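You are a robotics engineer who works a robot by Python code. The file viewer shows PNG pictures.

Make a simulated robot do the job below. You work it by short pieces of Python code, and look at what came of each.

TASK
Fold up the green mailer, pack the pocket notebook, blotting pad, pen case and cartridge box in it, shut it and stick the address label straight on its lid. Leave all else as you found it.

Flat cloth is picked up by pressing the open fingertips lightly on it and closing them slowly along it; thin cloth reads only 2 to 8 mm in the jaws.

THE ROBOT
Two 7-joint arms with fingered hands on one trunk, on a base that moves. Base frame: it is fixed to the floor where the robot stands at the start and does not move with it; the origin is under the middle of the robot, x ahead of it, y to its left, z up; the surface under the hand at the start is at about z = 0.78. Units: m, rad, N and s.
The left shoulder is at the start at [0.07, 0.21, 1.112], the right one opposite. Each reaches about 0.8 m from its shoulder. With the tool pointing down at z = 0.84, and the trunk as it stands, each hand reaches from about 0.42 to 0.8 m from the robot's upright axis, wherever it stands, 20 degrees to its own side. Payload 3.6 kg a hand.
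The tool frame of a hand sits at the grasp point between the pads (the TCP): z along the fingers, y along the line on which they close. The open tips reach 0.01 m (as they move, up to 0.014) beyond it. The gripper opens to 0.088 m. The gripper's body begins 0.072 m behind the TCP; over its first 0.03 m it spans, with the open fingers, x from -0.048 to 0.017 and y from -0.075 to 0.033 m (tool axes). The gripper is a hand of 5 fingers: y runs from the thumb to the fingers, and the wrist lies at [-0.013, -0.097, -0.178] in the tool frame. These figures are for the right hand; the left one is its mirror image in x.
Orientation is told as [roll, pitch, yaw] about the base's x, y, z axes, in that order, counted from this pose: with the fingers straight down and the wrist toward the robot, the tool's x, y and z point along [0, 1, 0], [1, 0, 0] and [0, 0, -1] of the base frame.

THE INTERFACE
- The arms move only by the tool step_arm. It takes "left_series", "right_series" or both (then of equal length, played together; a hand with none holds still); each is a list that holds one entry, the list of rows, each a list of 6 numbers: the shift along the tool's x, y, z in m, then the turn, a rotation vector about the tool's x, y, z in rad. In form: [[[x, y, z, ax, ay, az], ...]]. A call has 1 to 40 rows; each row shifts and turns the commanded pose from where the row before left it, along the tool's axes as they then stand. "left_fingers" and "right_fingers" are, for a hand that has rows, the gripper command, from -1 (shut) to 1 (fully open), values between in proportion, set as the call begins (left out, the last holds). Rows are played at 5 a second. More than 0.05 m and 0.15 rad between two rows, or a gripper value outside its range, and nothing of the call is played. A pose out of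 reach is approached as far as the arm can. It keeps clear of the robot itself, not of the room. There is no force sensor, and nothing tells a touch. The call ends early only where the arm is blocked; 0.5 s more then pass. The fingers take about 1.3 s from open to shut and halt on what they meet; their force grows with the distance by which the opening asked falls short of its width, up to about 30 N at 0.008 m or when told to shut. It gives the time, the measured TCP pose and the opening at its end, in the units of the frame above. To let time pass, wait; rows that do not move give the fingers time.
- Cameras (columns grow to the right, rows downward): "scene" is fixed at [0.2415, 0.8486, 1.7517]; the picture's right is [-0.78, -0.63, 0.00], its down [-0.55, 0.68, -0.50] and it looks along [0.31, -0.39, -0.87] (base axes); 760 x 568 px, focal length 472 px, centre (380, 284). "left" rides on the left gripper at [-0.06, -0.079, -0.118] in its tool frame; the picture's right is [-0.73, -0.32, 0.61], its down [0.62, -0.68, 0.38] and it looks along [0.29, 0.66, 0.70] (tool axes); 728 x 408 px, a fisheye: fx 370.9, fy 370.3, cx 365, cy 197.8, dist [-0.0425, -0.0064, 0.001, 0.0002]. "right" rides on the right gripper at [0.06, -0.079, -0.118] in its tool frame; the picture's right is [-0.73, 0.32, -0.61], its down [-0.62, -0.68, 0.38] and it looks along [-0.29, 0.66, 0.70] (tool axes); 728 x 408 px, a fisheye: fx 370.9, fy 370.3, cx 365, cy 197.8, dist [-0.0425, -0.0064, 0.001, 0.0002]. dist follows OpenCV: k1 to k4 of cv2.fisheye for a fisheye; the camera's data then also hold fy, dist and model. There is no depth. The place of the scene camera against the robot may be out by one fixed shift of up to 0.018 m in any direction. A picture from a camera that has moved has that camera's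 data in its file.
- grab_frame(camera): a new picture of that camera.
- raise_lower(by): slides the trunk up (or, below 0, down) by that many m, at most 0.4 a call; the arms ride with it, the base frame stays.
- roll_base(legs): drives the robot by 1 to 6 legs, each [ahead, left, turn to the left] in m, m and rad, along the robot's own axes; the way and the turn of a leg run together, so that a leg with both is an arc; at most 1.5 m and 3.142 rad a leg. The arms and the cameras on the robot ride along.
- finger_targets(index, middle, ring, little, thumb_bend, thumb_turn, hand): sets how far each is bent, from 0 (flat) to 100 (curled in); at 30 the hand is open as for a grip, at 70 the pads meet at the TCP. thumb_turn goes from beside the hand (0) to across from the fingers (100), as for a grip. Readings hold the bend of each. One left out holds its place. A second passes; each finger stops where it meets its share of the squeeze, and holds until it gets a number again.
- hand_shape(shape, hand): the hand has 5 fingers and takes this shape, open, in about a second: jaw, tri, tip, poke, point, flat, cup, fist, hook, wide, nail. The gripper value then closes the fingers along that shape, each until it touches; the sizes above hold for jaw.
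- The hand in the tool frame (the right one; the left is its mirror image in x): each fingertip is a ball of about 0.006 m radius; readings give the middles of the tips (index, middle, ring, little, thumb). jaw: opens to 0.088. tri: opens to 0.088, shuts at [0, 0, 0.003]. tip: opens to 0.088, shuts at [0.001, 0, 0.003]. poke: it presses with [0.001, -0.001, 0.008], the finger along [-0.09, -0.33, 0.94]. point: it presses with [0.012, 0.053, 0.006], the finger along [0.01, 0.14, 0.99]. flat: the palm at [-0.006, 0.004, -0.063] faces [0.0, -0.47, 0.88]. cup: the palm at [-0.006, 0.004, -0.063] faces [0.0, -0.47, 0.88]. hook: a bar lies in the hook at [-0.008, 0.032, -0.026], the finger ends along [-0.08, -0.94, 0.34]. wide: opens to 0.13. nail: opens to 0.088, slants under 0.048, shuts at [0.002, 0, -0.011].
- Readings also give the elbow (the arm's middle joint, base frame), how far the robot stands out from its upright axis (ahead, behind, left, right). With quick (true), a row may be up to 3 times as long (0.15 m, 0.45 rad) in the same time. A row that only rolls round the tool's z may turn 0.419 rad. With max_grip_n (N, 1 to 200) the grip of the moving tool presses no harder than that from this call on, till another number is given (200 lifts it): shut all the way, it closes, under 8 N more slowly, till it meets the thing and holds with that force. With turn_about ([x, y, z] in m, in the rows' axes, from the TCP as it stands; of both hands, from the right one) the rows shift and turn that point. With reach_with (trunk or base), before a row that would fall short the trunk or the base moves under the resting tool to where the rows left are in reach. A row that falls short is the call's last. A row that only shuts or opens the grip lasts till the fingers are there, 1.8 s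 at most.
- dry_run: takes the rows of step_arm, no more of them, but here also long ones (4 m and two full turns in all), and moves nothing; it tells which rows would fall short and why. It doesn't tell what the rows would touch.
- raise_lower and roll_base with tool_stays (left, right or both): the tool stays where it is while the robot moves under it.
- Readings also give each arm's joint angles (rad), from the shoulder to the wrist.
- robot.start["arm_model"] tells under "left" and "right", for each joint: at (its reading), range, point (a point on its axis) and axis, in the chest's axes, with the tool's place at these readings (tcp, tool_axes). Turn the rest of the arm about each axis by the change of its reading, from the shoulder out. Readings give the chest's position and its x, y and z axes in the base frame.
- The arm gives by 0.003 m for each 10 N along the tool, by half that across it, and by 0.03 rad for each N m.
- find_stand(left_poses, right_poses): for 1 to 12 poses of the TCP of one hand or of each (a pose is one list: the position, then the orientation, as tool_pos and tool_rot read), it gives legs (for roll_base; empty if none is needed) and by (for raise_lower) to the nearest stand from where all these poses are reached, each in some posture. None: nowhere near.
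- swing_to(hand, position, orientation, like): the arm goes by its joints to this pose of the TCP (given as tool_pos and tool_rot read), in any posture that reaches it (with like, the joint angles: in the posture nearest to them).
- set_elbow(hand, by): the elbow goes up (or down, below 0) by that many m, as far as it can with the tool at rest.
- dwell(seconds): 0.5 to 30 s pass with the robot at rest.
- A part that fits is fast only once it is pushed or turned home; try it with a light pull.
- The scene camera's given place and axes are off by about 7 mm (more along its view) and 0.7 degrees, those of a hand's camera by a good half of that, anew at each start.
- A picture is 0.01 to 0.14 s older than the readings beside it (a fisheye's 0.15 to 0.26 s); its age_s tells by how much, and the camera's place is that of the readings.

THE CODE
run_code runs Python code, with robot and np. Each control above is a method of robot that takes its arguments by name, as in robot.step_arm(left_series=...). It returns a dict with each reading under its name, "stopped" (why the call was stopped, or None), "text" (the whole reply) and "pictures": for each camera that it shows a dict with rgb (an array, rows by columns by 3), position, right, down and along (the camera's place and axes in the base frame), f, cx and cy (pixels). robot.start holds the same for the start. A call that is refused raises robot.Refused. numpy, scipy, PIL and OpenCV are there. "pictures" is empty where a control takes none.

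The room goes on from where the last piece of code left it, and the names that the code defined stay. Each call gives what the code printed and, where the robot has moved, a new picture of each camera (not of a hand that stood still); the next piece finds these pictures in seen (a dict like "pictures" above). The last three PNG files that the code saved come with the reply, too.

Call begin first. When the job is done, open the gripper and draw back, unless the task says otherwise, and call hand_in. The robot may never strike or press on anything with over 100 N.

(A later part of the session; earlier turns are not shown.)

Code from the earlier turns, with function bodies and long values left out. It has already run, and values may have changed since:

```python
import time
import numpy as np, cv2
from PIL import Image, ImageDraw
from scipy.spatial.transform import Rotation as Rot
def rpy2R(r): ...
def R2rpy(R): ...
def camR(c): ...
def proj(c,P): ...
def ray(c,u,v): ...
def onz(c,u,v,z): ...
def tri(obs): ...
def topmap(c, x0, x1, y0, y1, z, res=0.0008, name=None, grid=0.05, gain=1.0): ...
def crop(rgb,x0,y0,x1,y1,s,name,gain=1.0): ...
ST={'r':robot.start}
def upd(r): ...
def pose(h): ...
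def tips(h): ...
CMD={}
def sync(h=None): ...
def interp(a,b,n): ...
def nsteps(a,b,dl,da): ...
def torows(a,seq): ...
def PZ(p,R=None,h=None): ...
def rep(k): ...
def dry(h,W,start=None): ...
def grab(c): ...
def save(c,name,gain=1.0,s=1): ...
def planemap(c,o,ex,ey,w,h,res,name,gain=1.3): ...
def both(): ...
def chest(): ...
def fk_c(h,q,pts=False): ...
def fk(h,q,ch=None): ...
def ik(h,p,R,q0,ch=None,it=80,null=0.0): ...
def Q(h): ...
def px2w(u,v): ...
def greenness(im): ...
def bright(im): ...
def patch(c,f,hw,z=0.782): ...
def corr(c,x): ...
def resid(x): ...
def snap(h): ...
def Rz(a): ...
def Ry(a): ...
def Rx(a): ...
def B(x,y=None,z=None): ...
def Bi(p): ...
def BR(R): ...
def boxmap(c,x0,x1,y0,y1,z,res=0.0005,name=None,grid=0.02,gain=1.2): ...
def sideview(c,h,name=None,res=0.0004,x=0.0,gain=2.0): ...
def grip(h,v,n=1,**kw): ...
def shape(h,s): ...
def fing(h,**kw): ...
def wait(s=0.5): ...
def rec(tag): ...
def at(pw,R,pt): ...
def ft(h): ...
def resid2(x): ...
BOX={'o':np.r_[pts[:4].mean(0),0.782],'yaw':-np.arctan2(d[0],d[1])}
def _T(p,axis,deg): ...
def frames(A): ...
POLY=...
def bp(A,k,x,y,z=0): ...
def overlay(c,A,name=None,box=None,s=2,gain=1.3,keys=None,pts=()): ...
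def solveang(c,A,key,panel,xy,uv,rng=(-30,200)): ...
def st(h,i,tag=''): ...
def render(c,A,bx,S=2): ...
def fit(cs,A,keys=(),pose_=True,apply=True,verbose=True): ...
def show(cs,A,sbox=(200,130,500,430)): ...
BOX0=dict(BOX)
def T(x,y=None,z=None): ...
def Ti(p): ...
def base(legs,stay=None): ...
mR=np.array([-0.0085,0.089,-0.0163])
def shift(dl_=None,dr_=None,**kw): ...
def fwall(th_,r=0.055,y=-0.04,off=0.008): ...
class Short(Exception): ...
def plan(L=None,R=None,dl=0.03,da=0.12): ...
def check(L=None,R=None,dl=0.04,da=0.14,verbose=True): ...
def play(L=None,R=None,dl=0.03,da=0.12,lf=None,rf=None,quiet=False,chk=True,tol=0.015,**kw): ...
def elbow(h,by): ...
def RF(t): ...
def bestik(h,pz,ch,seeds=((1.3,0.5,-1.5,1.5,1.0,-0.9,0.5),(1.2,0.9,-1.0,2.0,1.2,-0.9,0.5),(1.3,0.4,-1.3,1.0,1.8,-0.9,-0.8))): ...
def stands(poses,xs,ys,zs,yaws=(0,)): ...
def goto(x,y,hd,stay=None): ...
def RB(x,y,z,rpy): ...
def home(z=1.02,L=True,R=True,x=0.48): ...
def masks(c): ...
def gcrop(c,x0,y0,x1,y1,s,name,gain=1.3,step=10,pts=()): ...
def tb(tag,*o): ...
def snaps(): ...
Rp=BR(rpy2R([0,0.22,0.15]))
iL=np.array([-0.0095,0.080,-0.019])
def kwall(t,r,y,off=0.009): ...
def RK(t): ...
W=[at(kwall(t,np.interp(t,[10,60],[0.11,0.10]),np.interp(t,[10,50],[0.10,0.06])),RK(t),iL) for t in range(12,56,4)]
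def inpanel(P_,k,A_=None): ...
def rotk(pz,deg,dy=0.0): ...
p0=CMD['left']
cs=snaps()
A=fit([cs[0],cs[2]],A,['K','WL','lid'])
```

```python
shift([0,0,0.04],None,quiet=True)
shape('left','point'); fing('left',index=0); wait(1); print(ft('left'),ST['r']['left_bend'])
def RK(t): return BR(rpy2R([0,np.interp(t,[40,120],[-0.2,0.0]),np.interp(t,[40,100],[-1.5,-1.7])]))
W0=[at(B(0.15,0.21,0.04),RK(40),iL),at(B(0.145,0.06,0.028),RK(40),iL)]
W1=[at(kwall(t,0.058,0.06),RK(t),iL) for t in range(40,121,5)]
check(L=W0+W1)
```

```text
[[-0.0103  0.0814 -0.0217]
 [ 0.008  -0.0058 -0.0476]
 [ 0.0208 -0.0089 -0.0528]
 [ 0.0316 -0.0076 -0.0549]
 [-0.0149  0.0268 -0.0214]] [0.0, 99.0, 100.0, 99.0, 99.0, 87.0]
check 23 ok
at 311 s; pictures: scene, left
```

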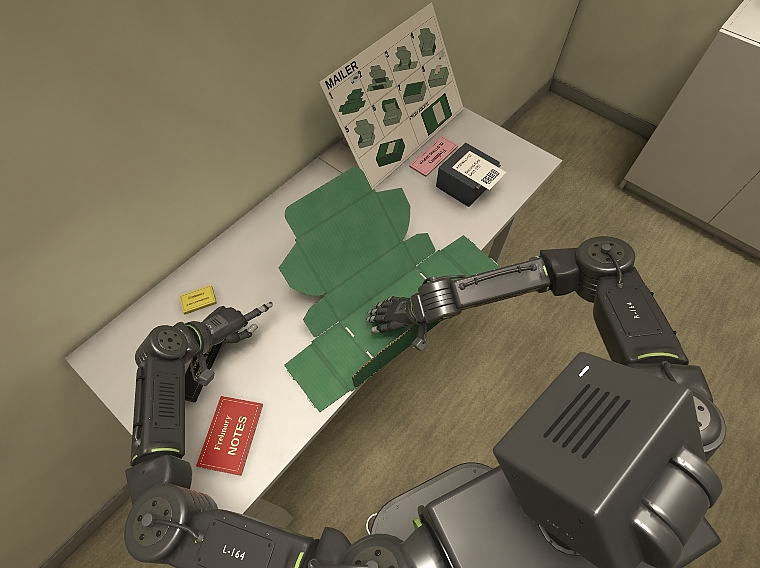

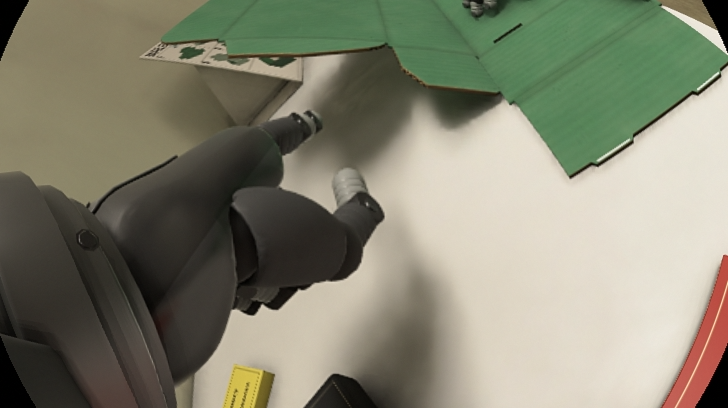

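```python
lib8=r'''
from matplotlib.path import Path as MPath
'''
lib8=r'''
def handmodel(h,tips_=None,bend=None,thumb=None):
    t=np.array(ft(h) if tips_ is None else tips_,float)*([-1,1,1] if h=='left' and tips_ is None else [1,1,1]); b=bend or ST['r'][h+'_bend']
    S=[]
    def seg(a,c,r0,r1,tag,n=4):
        for s in np.linspace(0,1,n): S.append((np.array(a)*(1-s)+np.array(c)*s,r0*(1-s)+r1*s,tag))
    for x in (-0.035,-0.021,-0.008,0.005): seg((x,0.024,-0.066),(x*0.8-0.002,-0.036,-0.094),0.011,0.016,'palm',5)
    ax=np.array([0,0.605,0.796]); e2=np.cross(ax,[1,0,0])
    for a in np.arange(0,6.28,0.785): S.append((np.array([-0.013,-0.055,-0.115])+0.023*(np.cos(a)*np.array([1,0,0])+np.sin(a)*e2),0.013,'flange'))
    seg((-0.013,-0.075,-0.145),(-0.013,-0.097,-0.178),0.033,0.042,'wrist',2)
    seg((0.063,-0.085,-0.125),(0.02,-0.08,-0.15),0.018,0.01,'cam',3)
    mx=[0.007,-0.008,-0.023,-0.037]; dy=[0,0.002,0,-0.008]
    for i,n in enumerate(('index','middle','ring','little')):
        M=np.array([mx[i],0.030+dy[i],-0.061]); L=0.8 if i==3 else 1
        pip=M+L*np.array([(t[i][0]-mx[i])*0.5,np.interp(b[i],[0,30,70,100],[0.026,0.013,-0.003,-0.003]),np.interp(b[i],[0,30,70,100],[0.021,0.033,0.036,0.035])])
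        seg(M,pip,0.008,0.0075,n+'P'); seg(pip,t[i],0.0075,0.006,n,5)
    tt=t[4]
    if tt[0]>0.028 and tt[1]>0.03: base_,mcp,ip=(0.018,-0.022,-0.075),(0.028,0.005,-0.060),(0.031,0.032,-0.049)
    elif tt[1]>0.012: base_,mcp,ip=(0.008,-0.012,-0.072),(0.014,-0.012,-0.04),(0.017,0.006,-0.02)
    elif tt[2]<-0.028: base_,mcp,ip=(0.005,-0.018,-0.07),(0.003,-0.038,-0.04),(0.003,-0.016,-0.02)
    else:
        s=np.clip((tt[1]+0.05)/0.045,-0.5,1); base_=(0.005,-0.015,-0.07); mcp=(0.002,-0.033+0.013*s,-0.043+0.003*s); ip=(0.001,-0.043+0.034*s,-0.017+0.003*s)
    seg(base_,mcp,0.014,0.010,'thumbM'); seg(mcp,ip,0.009,0.008,'thumbP'); seg(ip,tt,0.008,0.0065,'thumb',3)
    C=np.array([s[0] for s in S])*([-1,1,1] if h=='left' else [1,1,1])
    return C,np.array([s[1] for s in S]),[s[2] for s in S]
def polydist(q,pl):
    pl=np.array(pl,float); a=pl; b=np.roll(pl,-1,0); ab=b-a; p=q[:,None,:2]
    s=np.clip(((p-a)*ab).sum(-1)/(ab**2).sum(-1),0,1); d=np.linalg.norm(p-(a+s[...,None]*ab),axis=-1).min(1)
    cond=((a[:,1]>p[...,1])!=(b[:,1]>p[...,1]))&(p[...,0]<ab[:,0]*(p[...,1]-a[:,1])/np.where(ab[:,1]==0,1e-9,ab[:,1])+a[:,0])
    d[cond.sum(1)%2==1]=0
    return np.hypot(d,q[:,2]+0.9)-0.9
def clear(pz,HM,A_,thr=8,table=True):
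    C,r,tag=HM; Pw=pz[0]+C@pz[1].T; q=Bi(Pw)*1000; T_=frames(A_); out=[]
    for k,pl in POLY.items():
        l=(np.c_[q,np.ones(len(q))]@np.linalg.inv(T_[k]).T)[:,:3]; d=polydist(l,pl)-r*1000; i=d.argmin()
        if d[i]<thr: out.append('%s:%s %.0f'%(k,tag[i],d[i]))
    if table:
        d=np.where(Ti(Pw)[:,0]>-0.1705-r,q[:,2]+2-r*1000,99); i=d.argmin()
        if d[i]<thr: out.append('table:%s %.0f'%(tag[i],d[i]))
    return out
def handgap(pa,Ha,pb,Hb):
    a=pa[0]+Ha[0]@pa[1].T; b=pb[0]+Hb[0]@pb[1].T; d=np.linalg.norm(a[:,None]-b[None],axis=-1)-Ha[1][:,None]-Hb[1][None]
    i,j=np.unravel_index(d.argmin(),d.shape); return '%s-%s %.0f'%(Ha[2][i],Hb[2][j],d[i,j]*1000)
def drawhand(c,pz,HM,name,s=2,gain=1.4,box=None):
    H,W=c['rgb'].shape[:2]; box=box or (0,0,W,H)
    I=Image.fromarray(np.clip(np.asarray(c['rgb'])*gain,0,255).astype(np.uint8)).crop(box).resize((int((box[2]-box[0])*s),int((box[3]-box[1])*s)),Image.LANCZOS); d=ImageDraw.Draw(I,'RGBA')
    for p,r in zip(pz[0]+HM[0]@pz[1].T,HM[1]):
        u=(proj(c,p)+0.5-np.array(box[:2]))*s; rr=r/np.linalg.norm(p-c['position'])*c['f']*s; d.ellipse([u[0]-rr,u[1]-rr,u[0]+rr,u[1]+rr],outline=(255,0,255,110))
    I.save(name)
def AA(**k):
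    a=dict(A); a.update(k); return a
'''
open('lib8.py','w').write(lib8); exec(lib8)
HL=handmodel('left'); HR=handmodel('right')
cs=snaps(); drawhand(cs[0],pose('left'),HL,'a.png',6,1.6,(130,270,300,400)); 
A['F']=96
def RK(t): return BR(Ry(np.radians(max(0,90-t))*0.75)@rpy2R([0,np.interp(t,[40,120],[-0.25,0.0]),np.interp(t,[40,100],[-1.62,-1.7])]))
def rK(t): return np.interp(t,[45,85],[0.085,0.058])
for t in (45,60,75,90,105,120):
    pz=at(kwall(t,rK(t),0.06),RK(t),iL); print(t,clear(pz,HL,AA(K=t)),'| R',clear(pose('right'),HR,AA(K=t)),handgap(pz,HL,pose('right'),HR))
```

```text
45 ['K:thumb 1', 'lid:indexP -1', 'KL:thumbP -1', 'WL:indexP -1'] | R ['floor:middle -2', 'F:thumbM 0', 'table:middle 0'] index-middle 95
60 ['K:thumb 0', 'lid:index -0', 'KL:thumbP -1', 'WL:indexP 2'] | R ['floor:middle -2', 'F:thumbM 0', 'table:middle 0'] index-middle 81
75 ['K:index 0', 'lid:index 1', 'KL:thumbP -1', 'WL:indexP 4'] | R ['floor:middle -2', 'F:thumbM 0', 'table:middle 0'] index-middle 65
90 ['K:index 0', 'lid:index 3', 'KL:thumbP 0', 'WL:indexP 7'] | R ['floor:middle -2', 'F:thumbM 0', 'table:middle 0'] index-middle 51
105 ['K:index 1', 'lid:index 5', 'KL:thumbP 1'] | R ['floor:middle -2', 'F:thumbM 0', 'table:middle 0'] index-middle 40
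120 ['K:index 2', 'lid:index 7', 'KL:thumbP 2'] | R ['floor:middle -2', 'F:thumbM 0', 'T:wrist -0', 'table:middle 0'] index-middleP 27
at 312 s; pictures: scene, a.png
```

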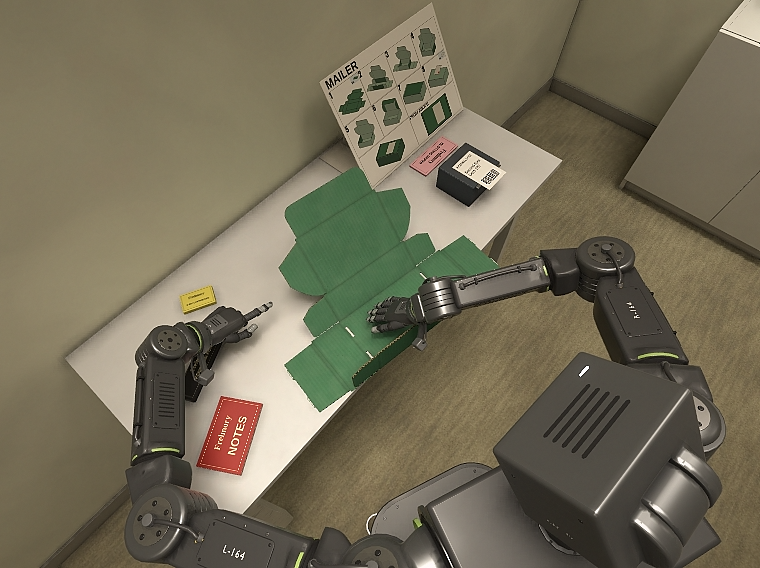

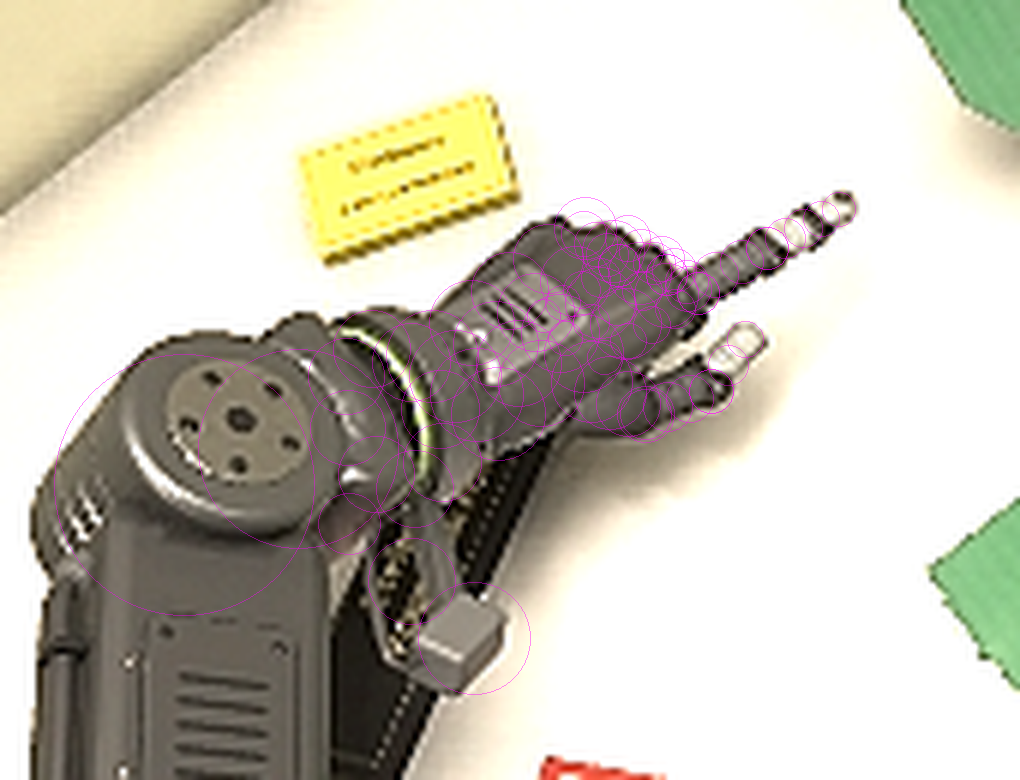

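```python
W0=[at(kwall(45,0.09,0.21,0.03),RK(45),iL),at(kwall(45,0.087,0.06,0.022),RK(45),iL)]
for w in W0: print(clear(w,HL,A))
play(L=W0,dl=0.02)
play(L=[at(kwall(t,rK(t),0.06),RK(t),iL) for t in range(45,91,5)],dl=0.01)
cs=snaps(); A['K']=90; A=fit([cs[0],cs[2]],A,['K','WL','lid']); overlay(cs[0],A,'a.png',(220,130,520,430),3.2)
```

```text
[]
[]
Traceback (most recent call last):
  File "code53", line 4, in <module>
    play(L=W0,dl=0.02)
    ~~~~^^^^^^^^^^^^^^
Short: dry run: {'left hand would fall short': 'row 4, 5, 6, 13, 14 (row 4: joint 5, 6 at its end (1 is at the shoulder); short by 0.007 m and 0.105 rad; no clear posture reaches the last pose from here; it does with the base 0.1 m ahead and 0.0 to the left and the trunk moved by -0.15; with reach_with the robot looks for a place from which the rows are in reach)'}
at 312 s; pictures: scene
```

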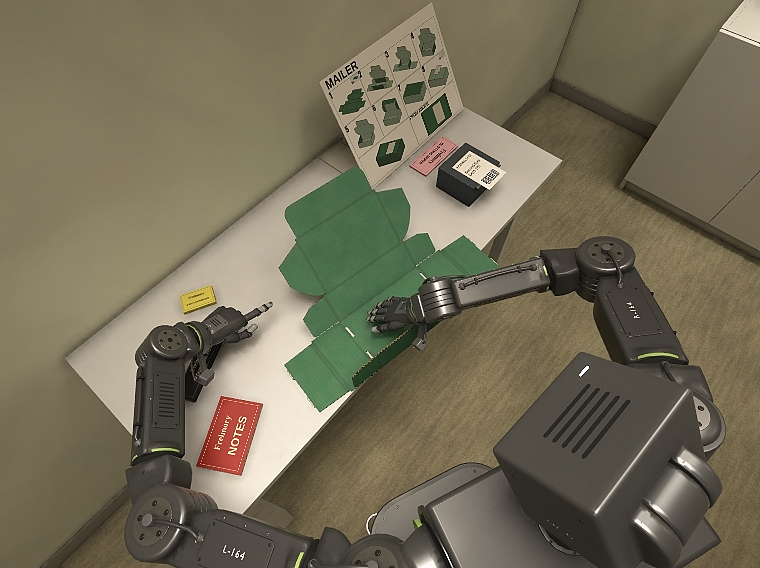

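```python
poses=[('right',CMD['right']),('left',CMD['left'])]+[('left',w) for w in W0]+[('left',at(kwall(t,rK(t),0.06),RK(t),iL)) for t in (90,120)]
stands(poses,(0.06,0.11,0.15),(0.75,0.82),(1.04,1.11),(-0.5,-0.7))
print(ST['r']['chest position'])
```

```text
(0.07670677048904606, 0.15, 0.82, 1.04, -0.7, array([0.33, 0.66, 0.08, 0.19, 0.52, 0.47]))
(0.06934221419138642, 0.15, 0.82, 1.11, -0.7, array([0.38, 0.73, 0.07, 0.18, 0.63, 0.57]))
(0.03724376698514198, 0.15, 0.75, 1.11, -0.7, array([0.32, 0.65, 0.04, 0.2 , 0.67, 0.57]))
(0.03146359059852277, 0.15, 0.75, 1.04, -0.7, array([0.31, 0.62, 0.03, 0.2 , 0.54, 0.48]))
(0.005088597998755384, 0.15, 0.82, 1.04, -0.5, array([0.29, 0.59, 0.01, 0.06, 0.47, 0.43]))
(0.0007021191878022748, 0.15, 0.75, 1.11, -0.5, array([0.29, 0.68, 0.  , 0.09, 0.57, 0.53]))
(0.00013546168442291062, 0.15, 0.75, 1.04, -0.5, array([0.26, 0.58, 0.  , 0.11, 0.48, 0.44]))
(3.464608329695196e-05, 0.11, 0.82, 1.04, -0.7, array([0.34, 0.62, 0.  , 0.05, 0.47, 0.43]))
[0.0574, 0.7181, 1.1129]
at 312 s; pictures: none, as the robot has not moved
```

```python
def mind(pz,HM,A_,keys):
    C,r,tag=HM; q=Bi(pz[0]+C@pz[1].T)*1000; T_=frames(A_); o={}
    for k in keys:
        if k=='table': o[k]=float((q[:,2]+2-r*1000).min()); continue
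        l=(np.c_[q,np.ones(len(q))]@np.linalg.inv(T_[k]).T)[:,:3]; o[k]=float((polydist(l,POLY[k])-r*1000).min())
    return o
ch=chest(); res=[]
for roll in (0,0.15,0.3,0.45):
  for pitch in (-0.45,-0.3,-0.15):
    for yaw in (-1.4,-1.55,-1.7):
      for r_ in (0.06,0.075):
        R_=BR(Ry(roll)@rpy2R([0,pitch,yaw])); pz=at(kwall(46,r_,0.085),R_,iL); m=mind(pz,HL,AA(K=46),['KL','WL','table','SL','IL'])
        if min(m['table'],m['SL'],m['IL'])<4: continue
        q,e,mg=ik('left',pz[0],pz[1],Q('left'),ch,it=50,null=0.08)
        if e<0.002: res.append((round(min(m['KL'],m['WL']),0),round(mg,2),roll,pitch,yaw,r_,{k:round(v) for k,v in m.items()}))
res.sort(key=lambda t:-t[0])
for r_ in res[:14]: print(r_)
```

```text
(-2.0, 0.11, 0, -0.45, -1.7, 0.075, {'KL': 6, 'WL': -2, 'table': 10, 'SL': 52, 'IL': 63})
(-3.0, 0.08, 0.15, -0.3, -1.7, 0.06, {'KL': -3, 'WL': -2, 'table': 10, 'SL': 39, 'IL': 57})
(-3.0, 0.02, 0.15, -0.3, -1.7, 0.075, {'KL': 9, 'WL': -3, 'table': 21, 'SL': 53, 'IL': 69})
(-3.0, 0.17, 0.3, -0.45, -1.55, 0.075, {'KL': -1, 'WL': -3, 'table': 14, 'SL': 36, 'IL': 51})
(-3.0, 0.06, 0.45, -0.45, -1.55, 0.075, {'KL': -3, 'WL': -2, 'table': 11, 'SL': 34, 'IL': 50})
(-4.0, 0.27, 0.15, -0.45, -1.55, 0.075, {'KL': 1, 'WL': -4, 'table': 12, 'SL': 39, 'IL': 52})
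(-5.0, 0.37, 0, -0.45, -1.55, 0.075, {'KL': 2, 'WL': -5, 'table': 10, 'SL': 42, 'IL': 54})
(-5.0, 0.23, 0, -0.3, -1.7, 0.06, {'KL': -5, 'WL': -4, 'table': 10, 'SL': 42, 'IL': 58})
(-5.0, 0.15, 0.3, -0.3, -1.55, 0.075, {'KL': -3, 'WL': -5, 'table': 24, 'SL': 44, 'IL': 60})
(-5.0, 0.0, 0.45, -0.3, -1.55, 0.075, {'KL': -5, 'WL': -3, 'table': 19, 'SL': 43, 'IL': 60})
(-6.0, 0.19, 0, -0.3, -1.7, 0.075, {'KL': 9, 'WL': -6, 'table': 21, 'SL': 56, 'IL': 71})
(-7.0, 0.31, 0.15, -0.3, -1.55, 0.06, {'KL': -7, 'WL': -4, 'table': 12, 'SL': 30, 'IL': 46})
(-7.0, 0.19, 0.3, -0.3, -1.55, 0.06, {'KL': -7, 'WL': -3, 'table': 14, 'SL': 29, 'IL': 46})
(-7.0, 0.32, 0.3, -0.15, -1.4, 0.06, {'KL': -5, 'WL': -7, 'table': 24, 'SL': 33, 'IL': 52})
at 312 s; pictures: none, as the robot has not moved
```

```python
def RK(t): return BR(Ry(np.interp(t,[46,80],[0.1,0]))@rpy2R([0,np.interp(t,[46,120],[-0.43,-0.05]),np.interp(t,[46,100],[-1.58,-1.7])]))
def rK(t): return np.interp(t,[46,85],[0.078,0.058])
def yK(t): return np.interp(t,[46,90],[0.085,0.06])
W0=[at(kwall(46,0.095,0.21,0.018),RK(46),iL),at(kwall(46,0.09,0.085,0.018),RK(46),iL)]
W1=[at(kwall(t,rK(t),yK(t)),RK(t),iL) for t in range(46,92,5)]
for w in W0: print(clear(w,HL,A))
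play(L=W0,dl=0.02)
play(L=W1,dl=0.01)
cs=snaps(); A['K']=90; A=fit([cs[0],cs[2]],A,['K','WL','lid']); overlay(cs[0],A,'a.png',(220,130,520,430),3.2)
```

```text
[]
['lid:index 6', 'WL:index 6']
left pos [0.6823 0.5638 0.7803] rpy [-0.111 -0.424 -1.735] err [ 3.2 -4.2 -2.6] mm [0.005 0.    0.004] w 0.0409 q [ 1.07  0.41 -1.11  0.58  2.25 -1.18 -1.54]
left pos [0.6241 0.5606 0.8028] rpy [-0.003 -0.193 -1.876] err [ 2.1 -2.3 -2.9] mm [0.007 0.001 0.008] w 0.0461 q [ 1.14  0.63 -1.33  1.21  2.01 -0.96 -1.16]
box [ 0.4993  0.4523 -0.2011] {'K': 88.5, 'WL': 11.2, 'lid': -1.9}
at 318 s; pictures: scene, left, a.png
```

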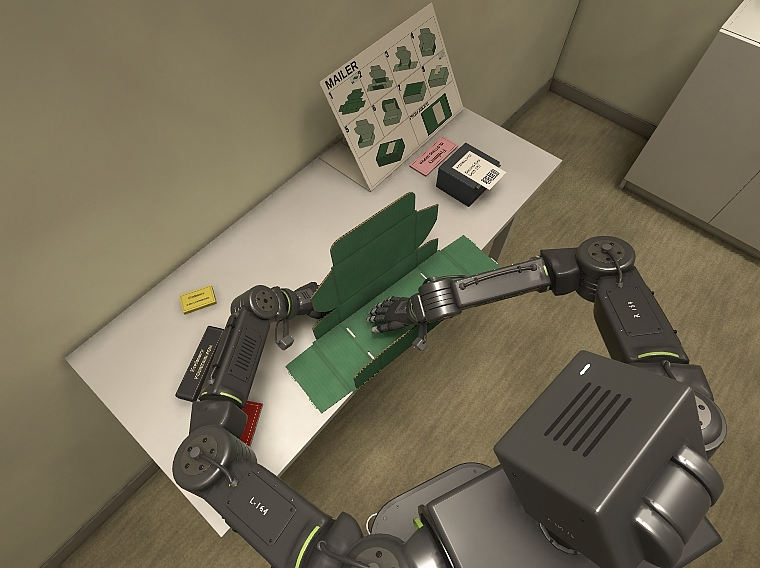

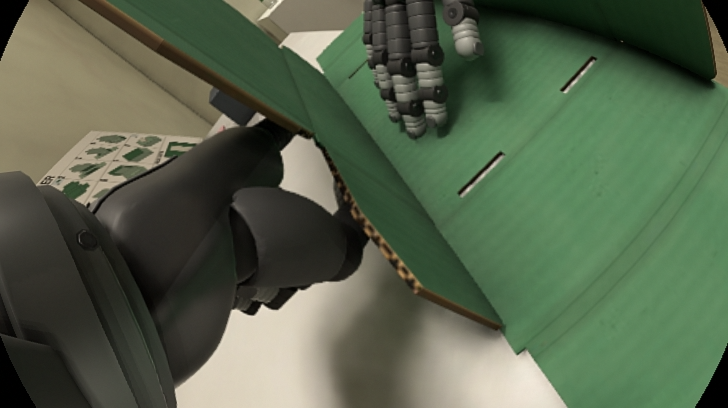

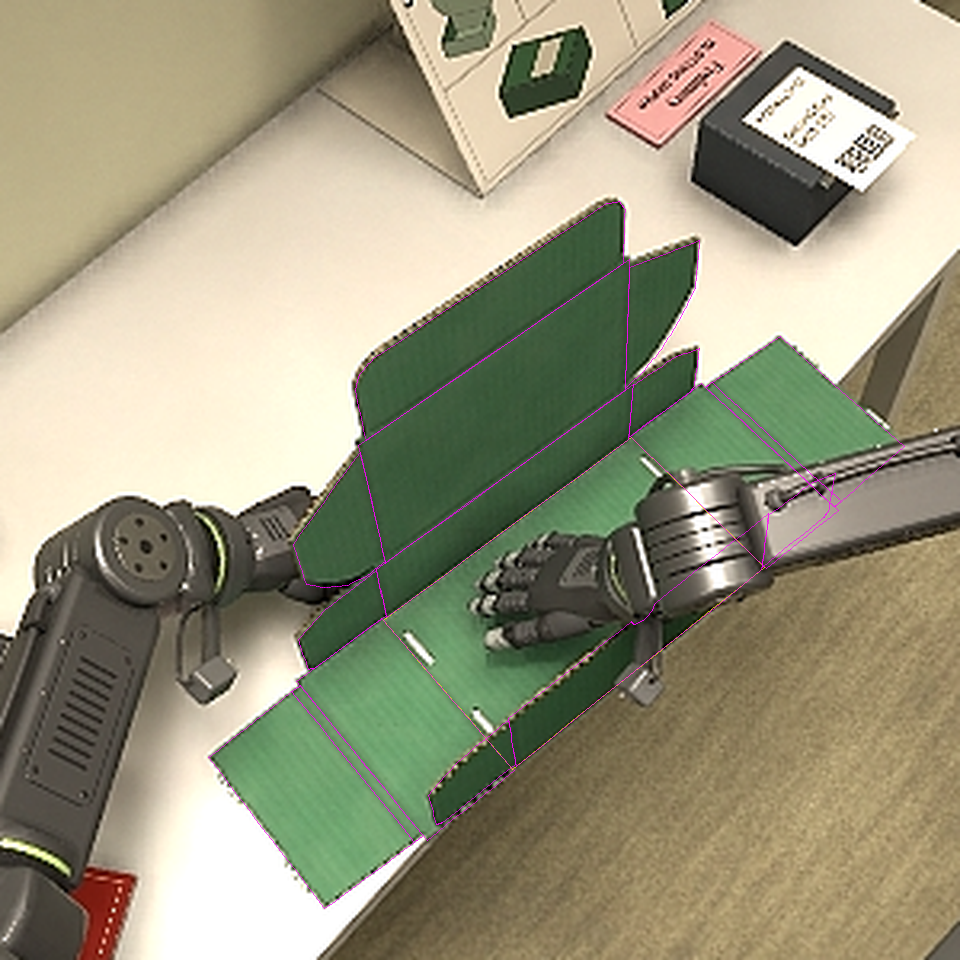

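```python
play(L=[at(kwall(t,rK(t),yK(t)),RK(t),iL) for t in (96,101,106,111,116,120)],dl=0.01); wait(6)
cs=snaps(); A['K']=117; A=fit([cs[0],cs[2]],A,['K','lid']); overlay(cs[0],A,'a.png',(220,130,520,430),3.2); overlay(cs[1],A,'b.png',None,1.7)
play(L=[at(kwall(t,rK(t),yK(t)),RK(t),iL) for t in (110,100,90,80,72)],dl=0.01); wait(1)
cs=snaps(); A['K']=90; A['lid']=0; A=fit([cs[0],cs[2]],A,['K','lid']); overlay(cs[0],A,'c.png',(220,130,520,430),3.2)
```

```text
left pos [0.5951 0.5718 0.8133] rpy [-0.003 -0.049 -1.89 ] err [ 0.2 -0.8 -0.5] mm [0.002 0.003 0.011] w 0.047 q [ 1.22  0.68 -1.42  1.41  1.85 -0.96 -0.92]
box [ 0.4966  0.4519 -0.1786] {'K': 135.0, 'lid': -1.9}
left pos [0.6333 0.5665 0.797 ] rpy [-0.02  -0.297 -1.805] err [ 0.4 -3.5 -1.9] mm [-0.    -0.004  0.006] w 0.0398 q [ 1.07  0.65 -1.26  1.17  2.11 -0.92 -1.24]
box [ 0.4974  0.4523 -0.1731] {'K': 91.5, 'lid': -7.5}
at 331 s; pictures: scene, left, a.png, b.png, c.png
```

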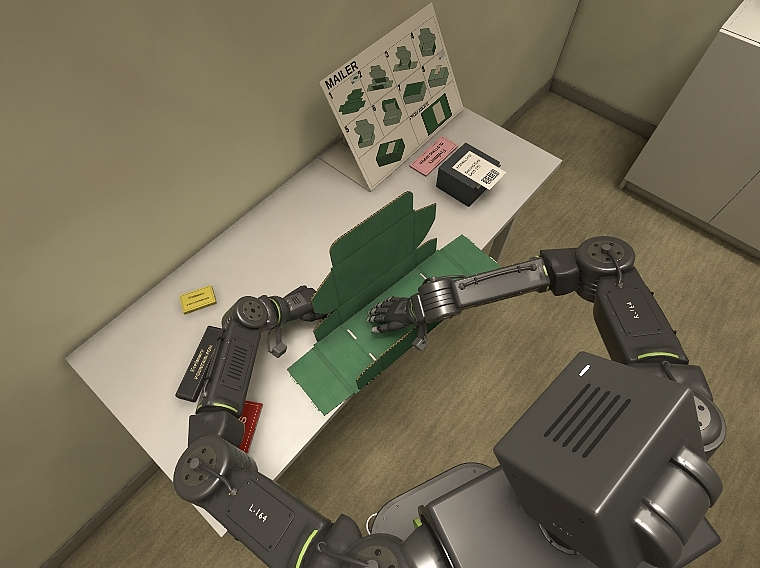

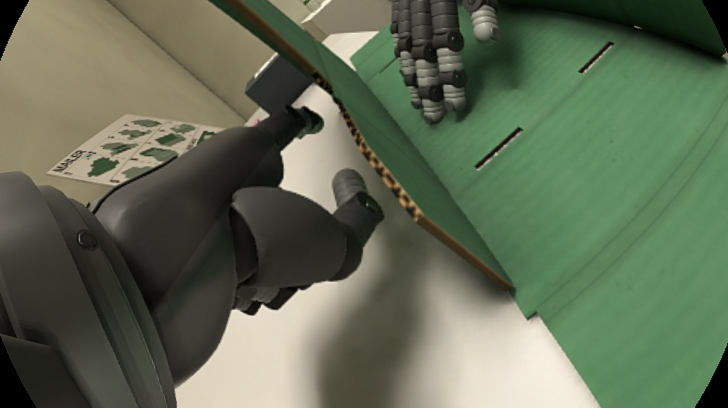

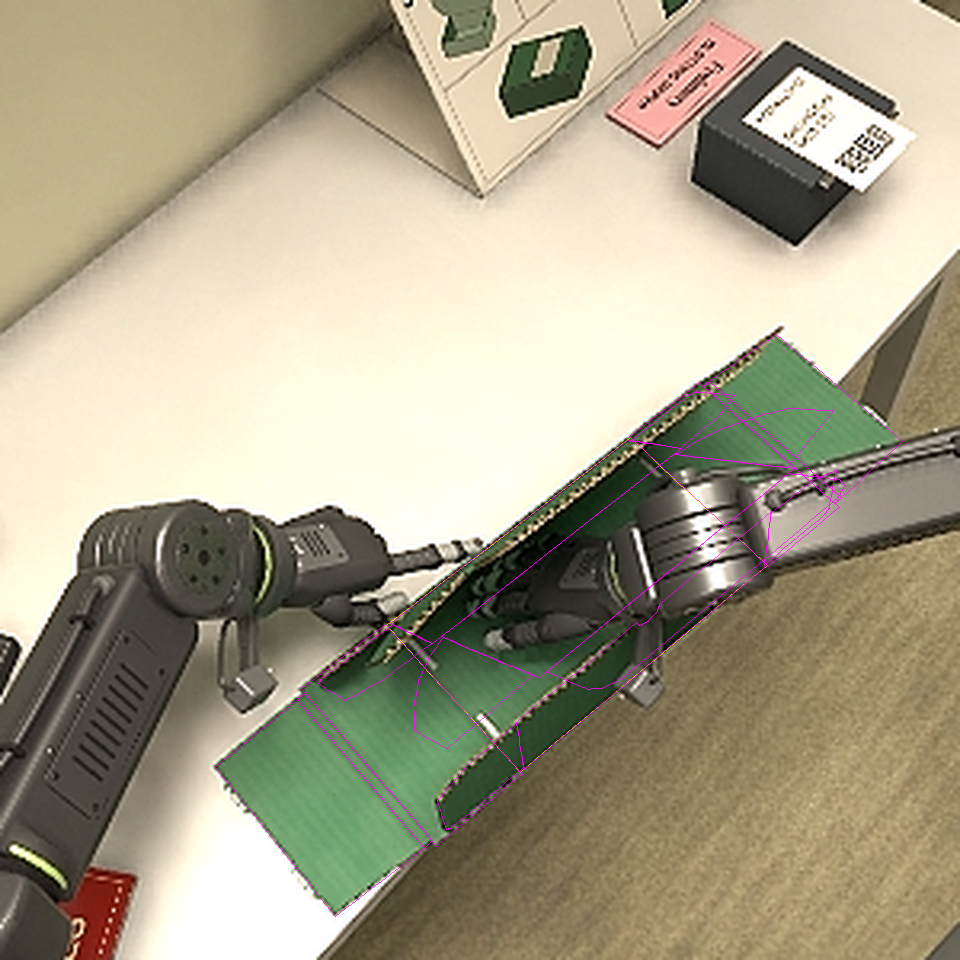

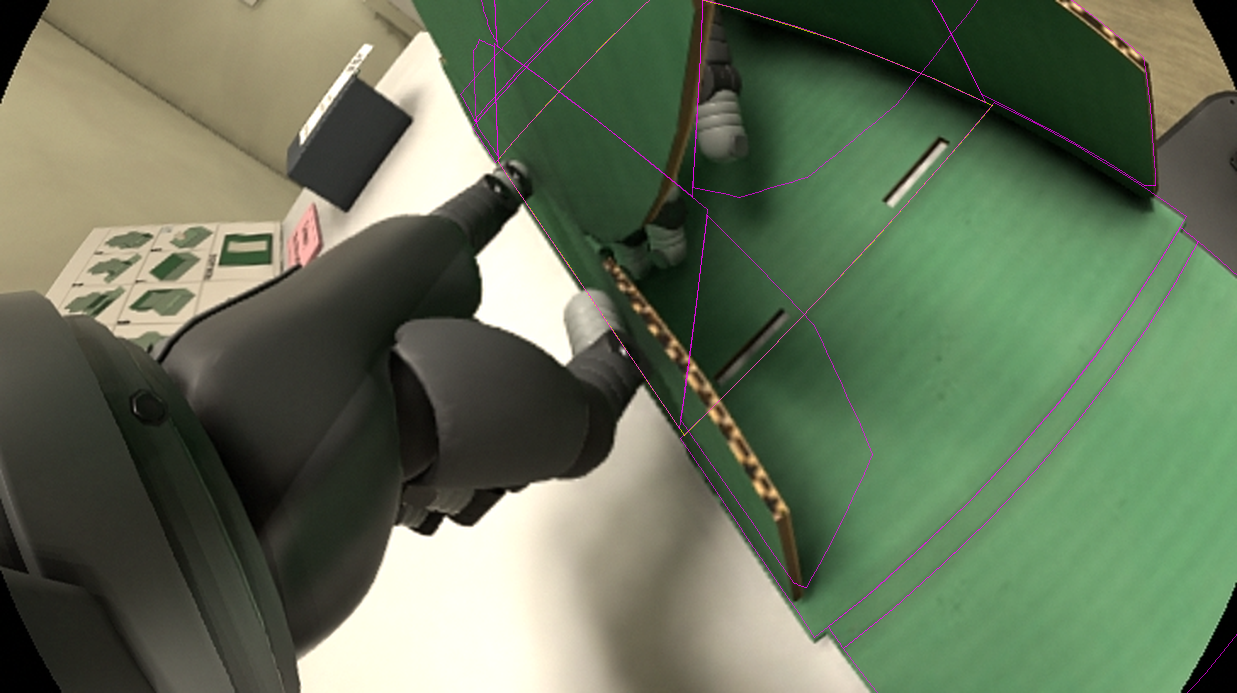

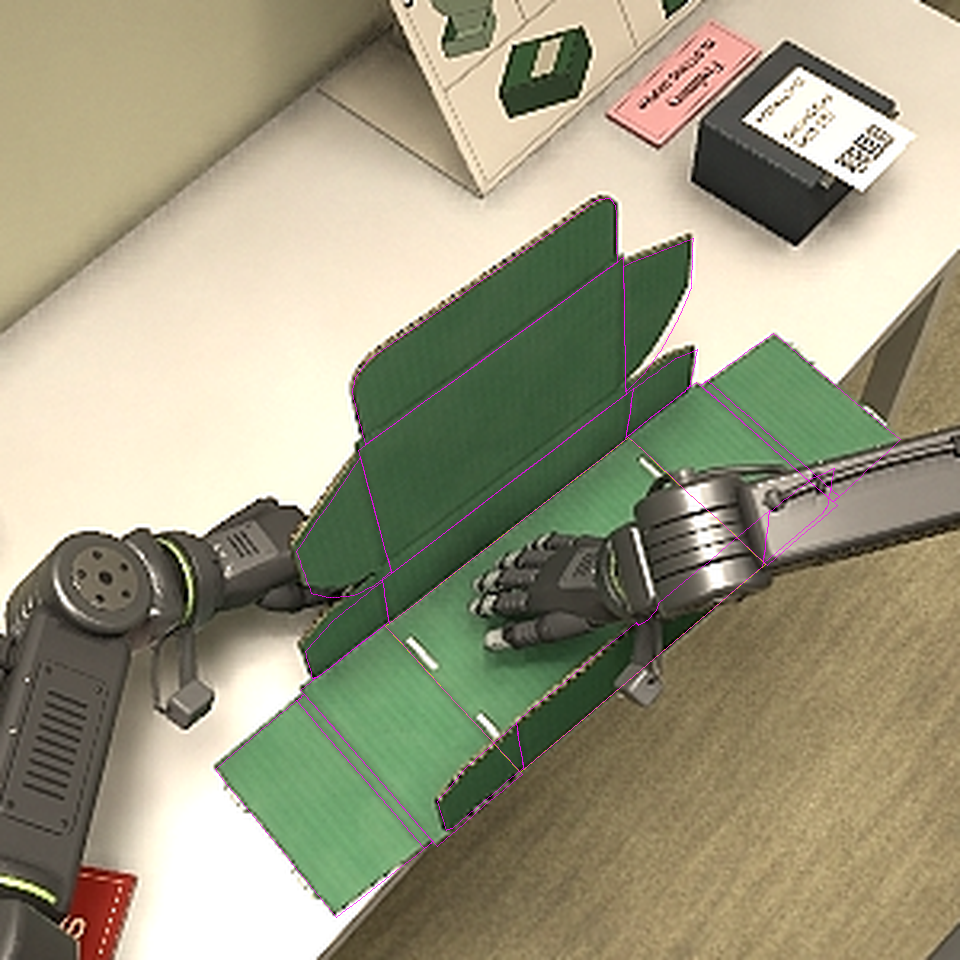

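```python
lib9=r'''
FREE={}
def _samp(pts,step=4):
    pts=np.array(pts,float); return np.vstack([np.linspace(pts[i],pts[i+1],max(2,int(np.linalg.norm(pts[i+1]-pts[i])/step)+1))[:-1] for i in range(len(pts)-1)])
FREE['F']=_samp(POLY['F'][1:-1]); FREE['T']=_samp(POLY['T'])
for n in 'LR':
    for k in ('F'+n,'K'+n,'W'+n,'I'+n): FREE[k]=_samp(POLY[k][1:] if k[0] in 'FK' else POLY[k])
    FREE['S'+n]=np.vstack([_samp(POLY['S'+n][:2]),_samp(POLY['S'+n][2:])])
def ridge(c):
    im=cv2.GaussianBlur(np.asarray(c['rgb']).astype(np.float32),(0,0),1.0 if c['hand']!='scene' else 0.7); r,g,b=im[...,0],im[...,1],im[...,2]
    n=np.clip((0.13-(g-r)/(g+r+6))/0.2,0,1); k=15 if c['hand']!='scene' else 5
    th=cv2.morphologyEx(n,cv2.MORPH_TOPHAT,cv2.getStructuringElement(cv2.MORPH_ELLIPSE,(k,k)))
    th=th*np.clip(((r-b)/(r+b+6)-0.02)/0.1,0,1)
    return cv2.GaussianBlur(th,(0,0),1.2 if c['hand']!='scene' else 0.7)+0.5*cv2.GaussianBlur(th,(0,0),4)
def edgescore(c,Rg,A_,bx):
    T_=frames(A_); Rb=Rz(bx[2]); o=np.array([bx[0],bx[1],BOX['o'][2]]); s=0
    Pw=np.vstack([o+((np.c_[q,np.full(len(q),-0.9),np.ones(len(q))]@T_[k].T)[:,:3]/1000)@Rb.T for k,q in FREE.items()])
    uv=proj(c,Pw).astype(np.float32); w=0.004*c['f']/np.linalg.norm(Pw-c['position'],axis=1)
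    v=cv2.remap(Rg,uv[None,:,0],uv[None,:,1],cv2.INTER_LINEAR)[0]
    return float((v*np.minimum(w,12)).sum())
def fit(cs,A,keys=(),pose_=True,apply=True,verbose=True,scan=15,we=10.0):
    Ms=[masks(c) for c in cs]; Ws=[m[1].astype(np.float32)-m[0].astype(np.float32) for m in Ms]; Rg=[ridge(c) for c in cs]
    wt=[3.0 if c['hand']=='scene' else 1.0 for c in cs]
    b0=np.array([BOX['o'][0],BOX['o'][1],BOX['yaw']]); keys=list(keys)
    def un(x):
        a=dict(A)
        for i,k in enumerate(keys): a[k]=A.get(k,0)+x[i]*3
        return a,(b0+x[len(keys):]*np.array([.003,.003,.015]) if pose_ else b0)
    def cost(x):
        a,b=un(x); return sum(w*(float((render(c,a,b)*W).sum())-we*edgescore(c,G,a,b)) for c,W,w,G in zip(cs,Ws,wt,Rg))+3*float((x[:len(keys)]**2).sum())
    n=len(keys)+(3 if pose_ else 0); x=np.zeros(n); f=cost(x)
    def descend(x,f,steps,ii):
        for step in steps:
            for rep_ in range(10):
                imp=False
                for i in ii:
                    for sg in (1,-1):
                        while True:
                            y=x.copy(); y[i]+=sg*step; g=cost(y)
                            if g<f-0.5: x,f,imp=y,g,True
                            else: break
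                if not imp: break
        return x,f
    if pose_: x,f=descend(x,f,(2,1,0.5),range(len(keys),n))
    for i in range(len(keys)):
        for d in np.arange(-scan,scan+0.1,1.5):
            y=x.copy(); y[i]=d/3; g=cost(y)
            if g<f: x,f=y,g
    x,f=descend(x,f,(1,0.5,0.25,0.12),range(n))
    a,b=un(x)
    if apply and pose_: BOX['o']=np.array([b[0],b[1],BOX['o'][2]]); BOX['yaw']=b[2]
    if verbose: print('box',np.round(b,4),{k:round(float(a[k]),1) for k in keys})
    return a
'''
open('lib9.py','w').write(lib9); exec(lib9)
A['K']=86; A['lid']=0
t=time.time(); A=fit(cs,A,['K','lid','KL','WL','F']); print(time.time()-t); show(cs,A,(220,130,520,430))
```

```text
box [ 0.4974  0.4538 -0.1806] {'K': 86.0, 'lid': 0.0, 'KL': 0.8, 'WL': 10.5, 'F': 96.4}
3.642866849899292
at 331 s; pictures: a.png, b.png, c.png
```

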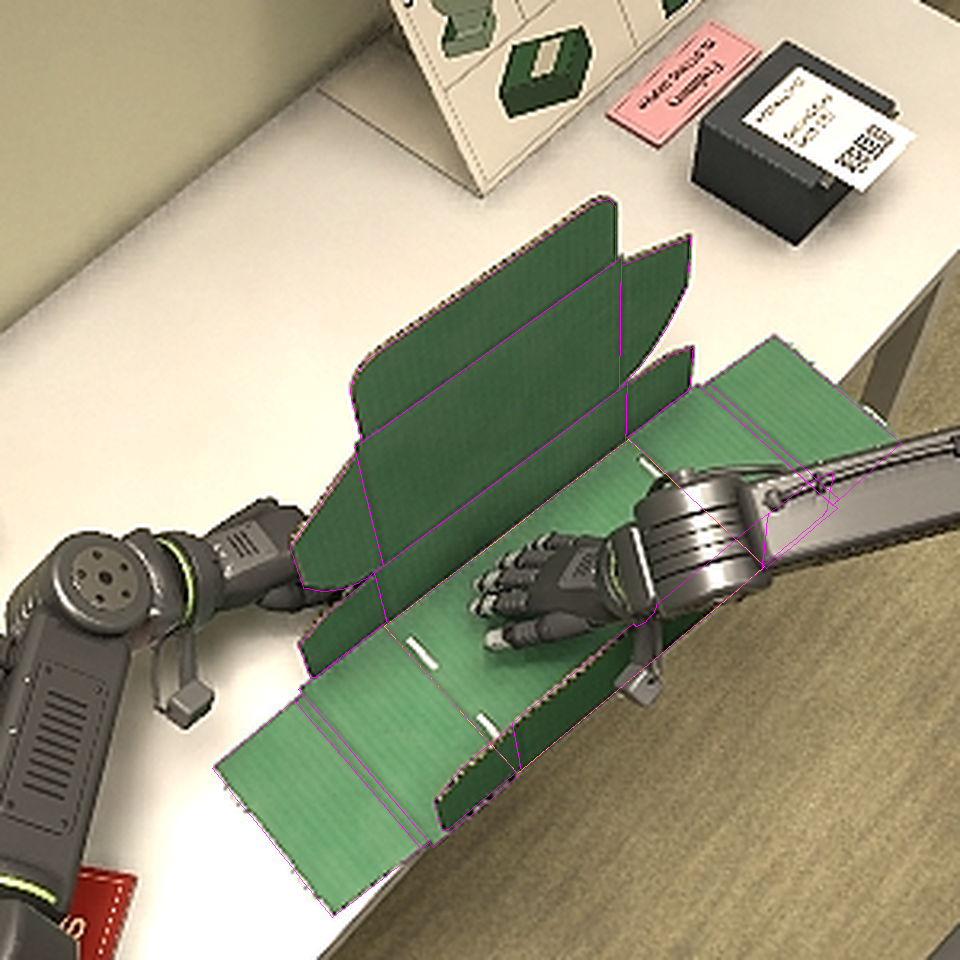

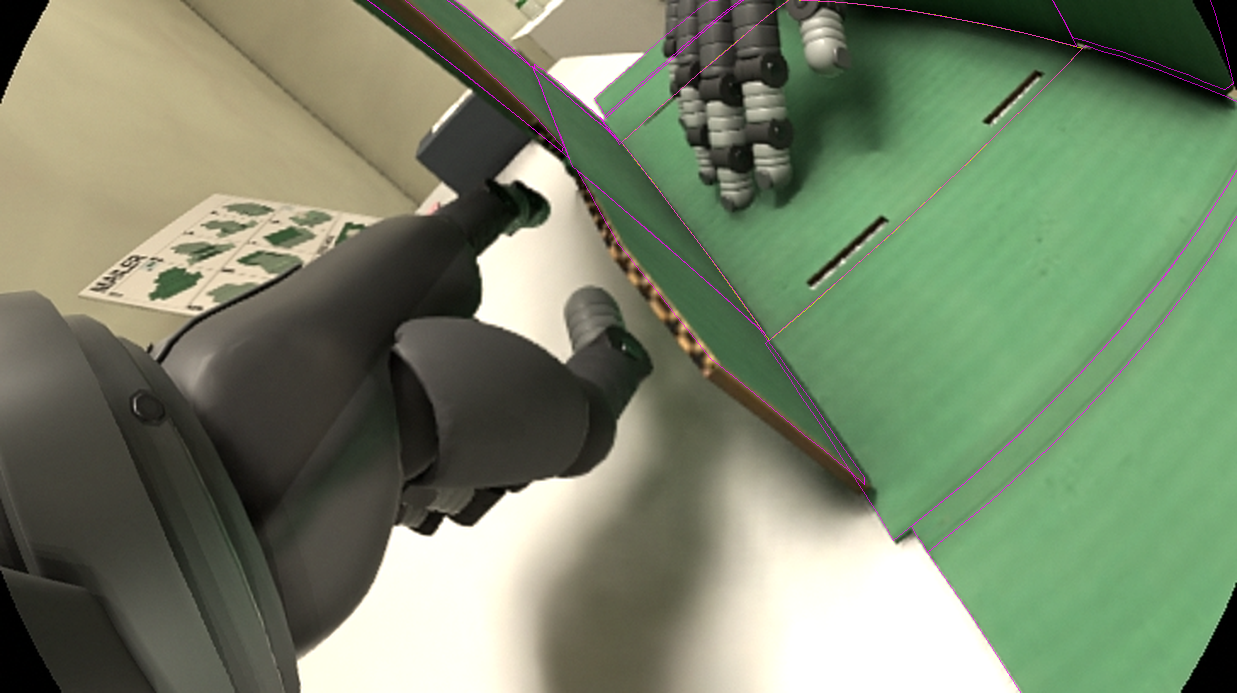

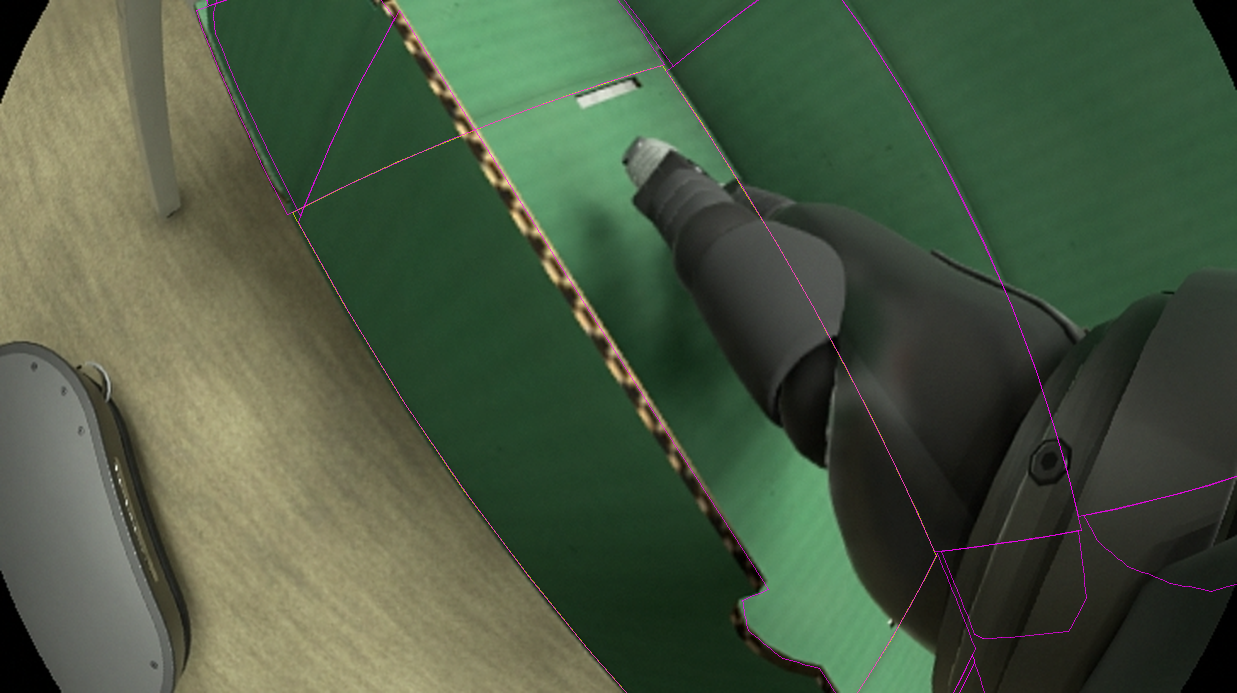

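```python
play(L=[at(kwall(t,rK(t),0.07),RK(t),iL) for t in (85,96,106,113,119,125)],dl=0.01); wait(6)
cs=snaps(); A['K']=120; A=fit(cs,A,['K','lid']); overlay(cs[1],A,'b.png',None,1.7)
play(L=[at(kwall(t,rK(t),0.07),RK(t),iL) for t in (110,100,90,80,76)],dl=0.01); wait(1)
cs=snaps(); A['K']=91; A['lid']=0; A=fit(cs,A,['K','lid']); overlay(cs[0],A,'c.png',(220,130,520,430),3.2)
```

```text
left pos [0.59   0.5842 0.8109] rpy [-0.003 -0.054 -1.878] err [ 2.3 -2.6 -0.8] mm [-0.003  0.004  0.002] w 0.0433 q [ 1.23  0.74 -1.46  1.48  1.86 -0.92 -0.9 ]
box [ 0.4868  0.4522 -0.1341] {'K': 109.5, 'lid': 0.8}
left pos [0.6161 0.5755 0.7983] rpy [-0.018 -0.274 -1.774] err [ 1.8 -1.7 -2. ] mm [0.004 0.005 0.002] w 0.0407 q [ 1.07  0.73 -1.31  1.33  2.05 -0.83 -1.12]
box [ 0.4861  0.4507 -0.1191] {'K': 91.0, 'lid': -0.4}
at 343 s; pictures: scene, left, b.png, c.png
```

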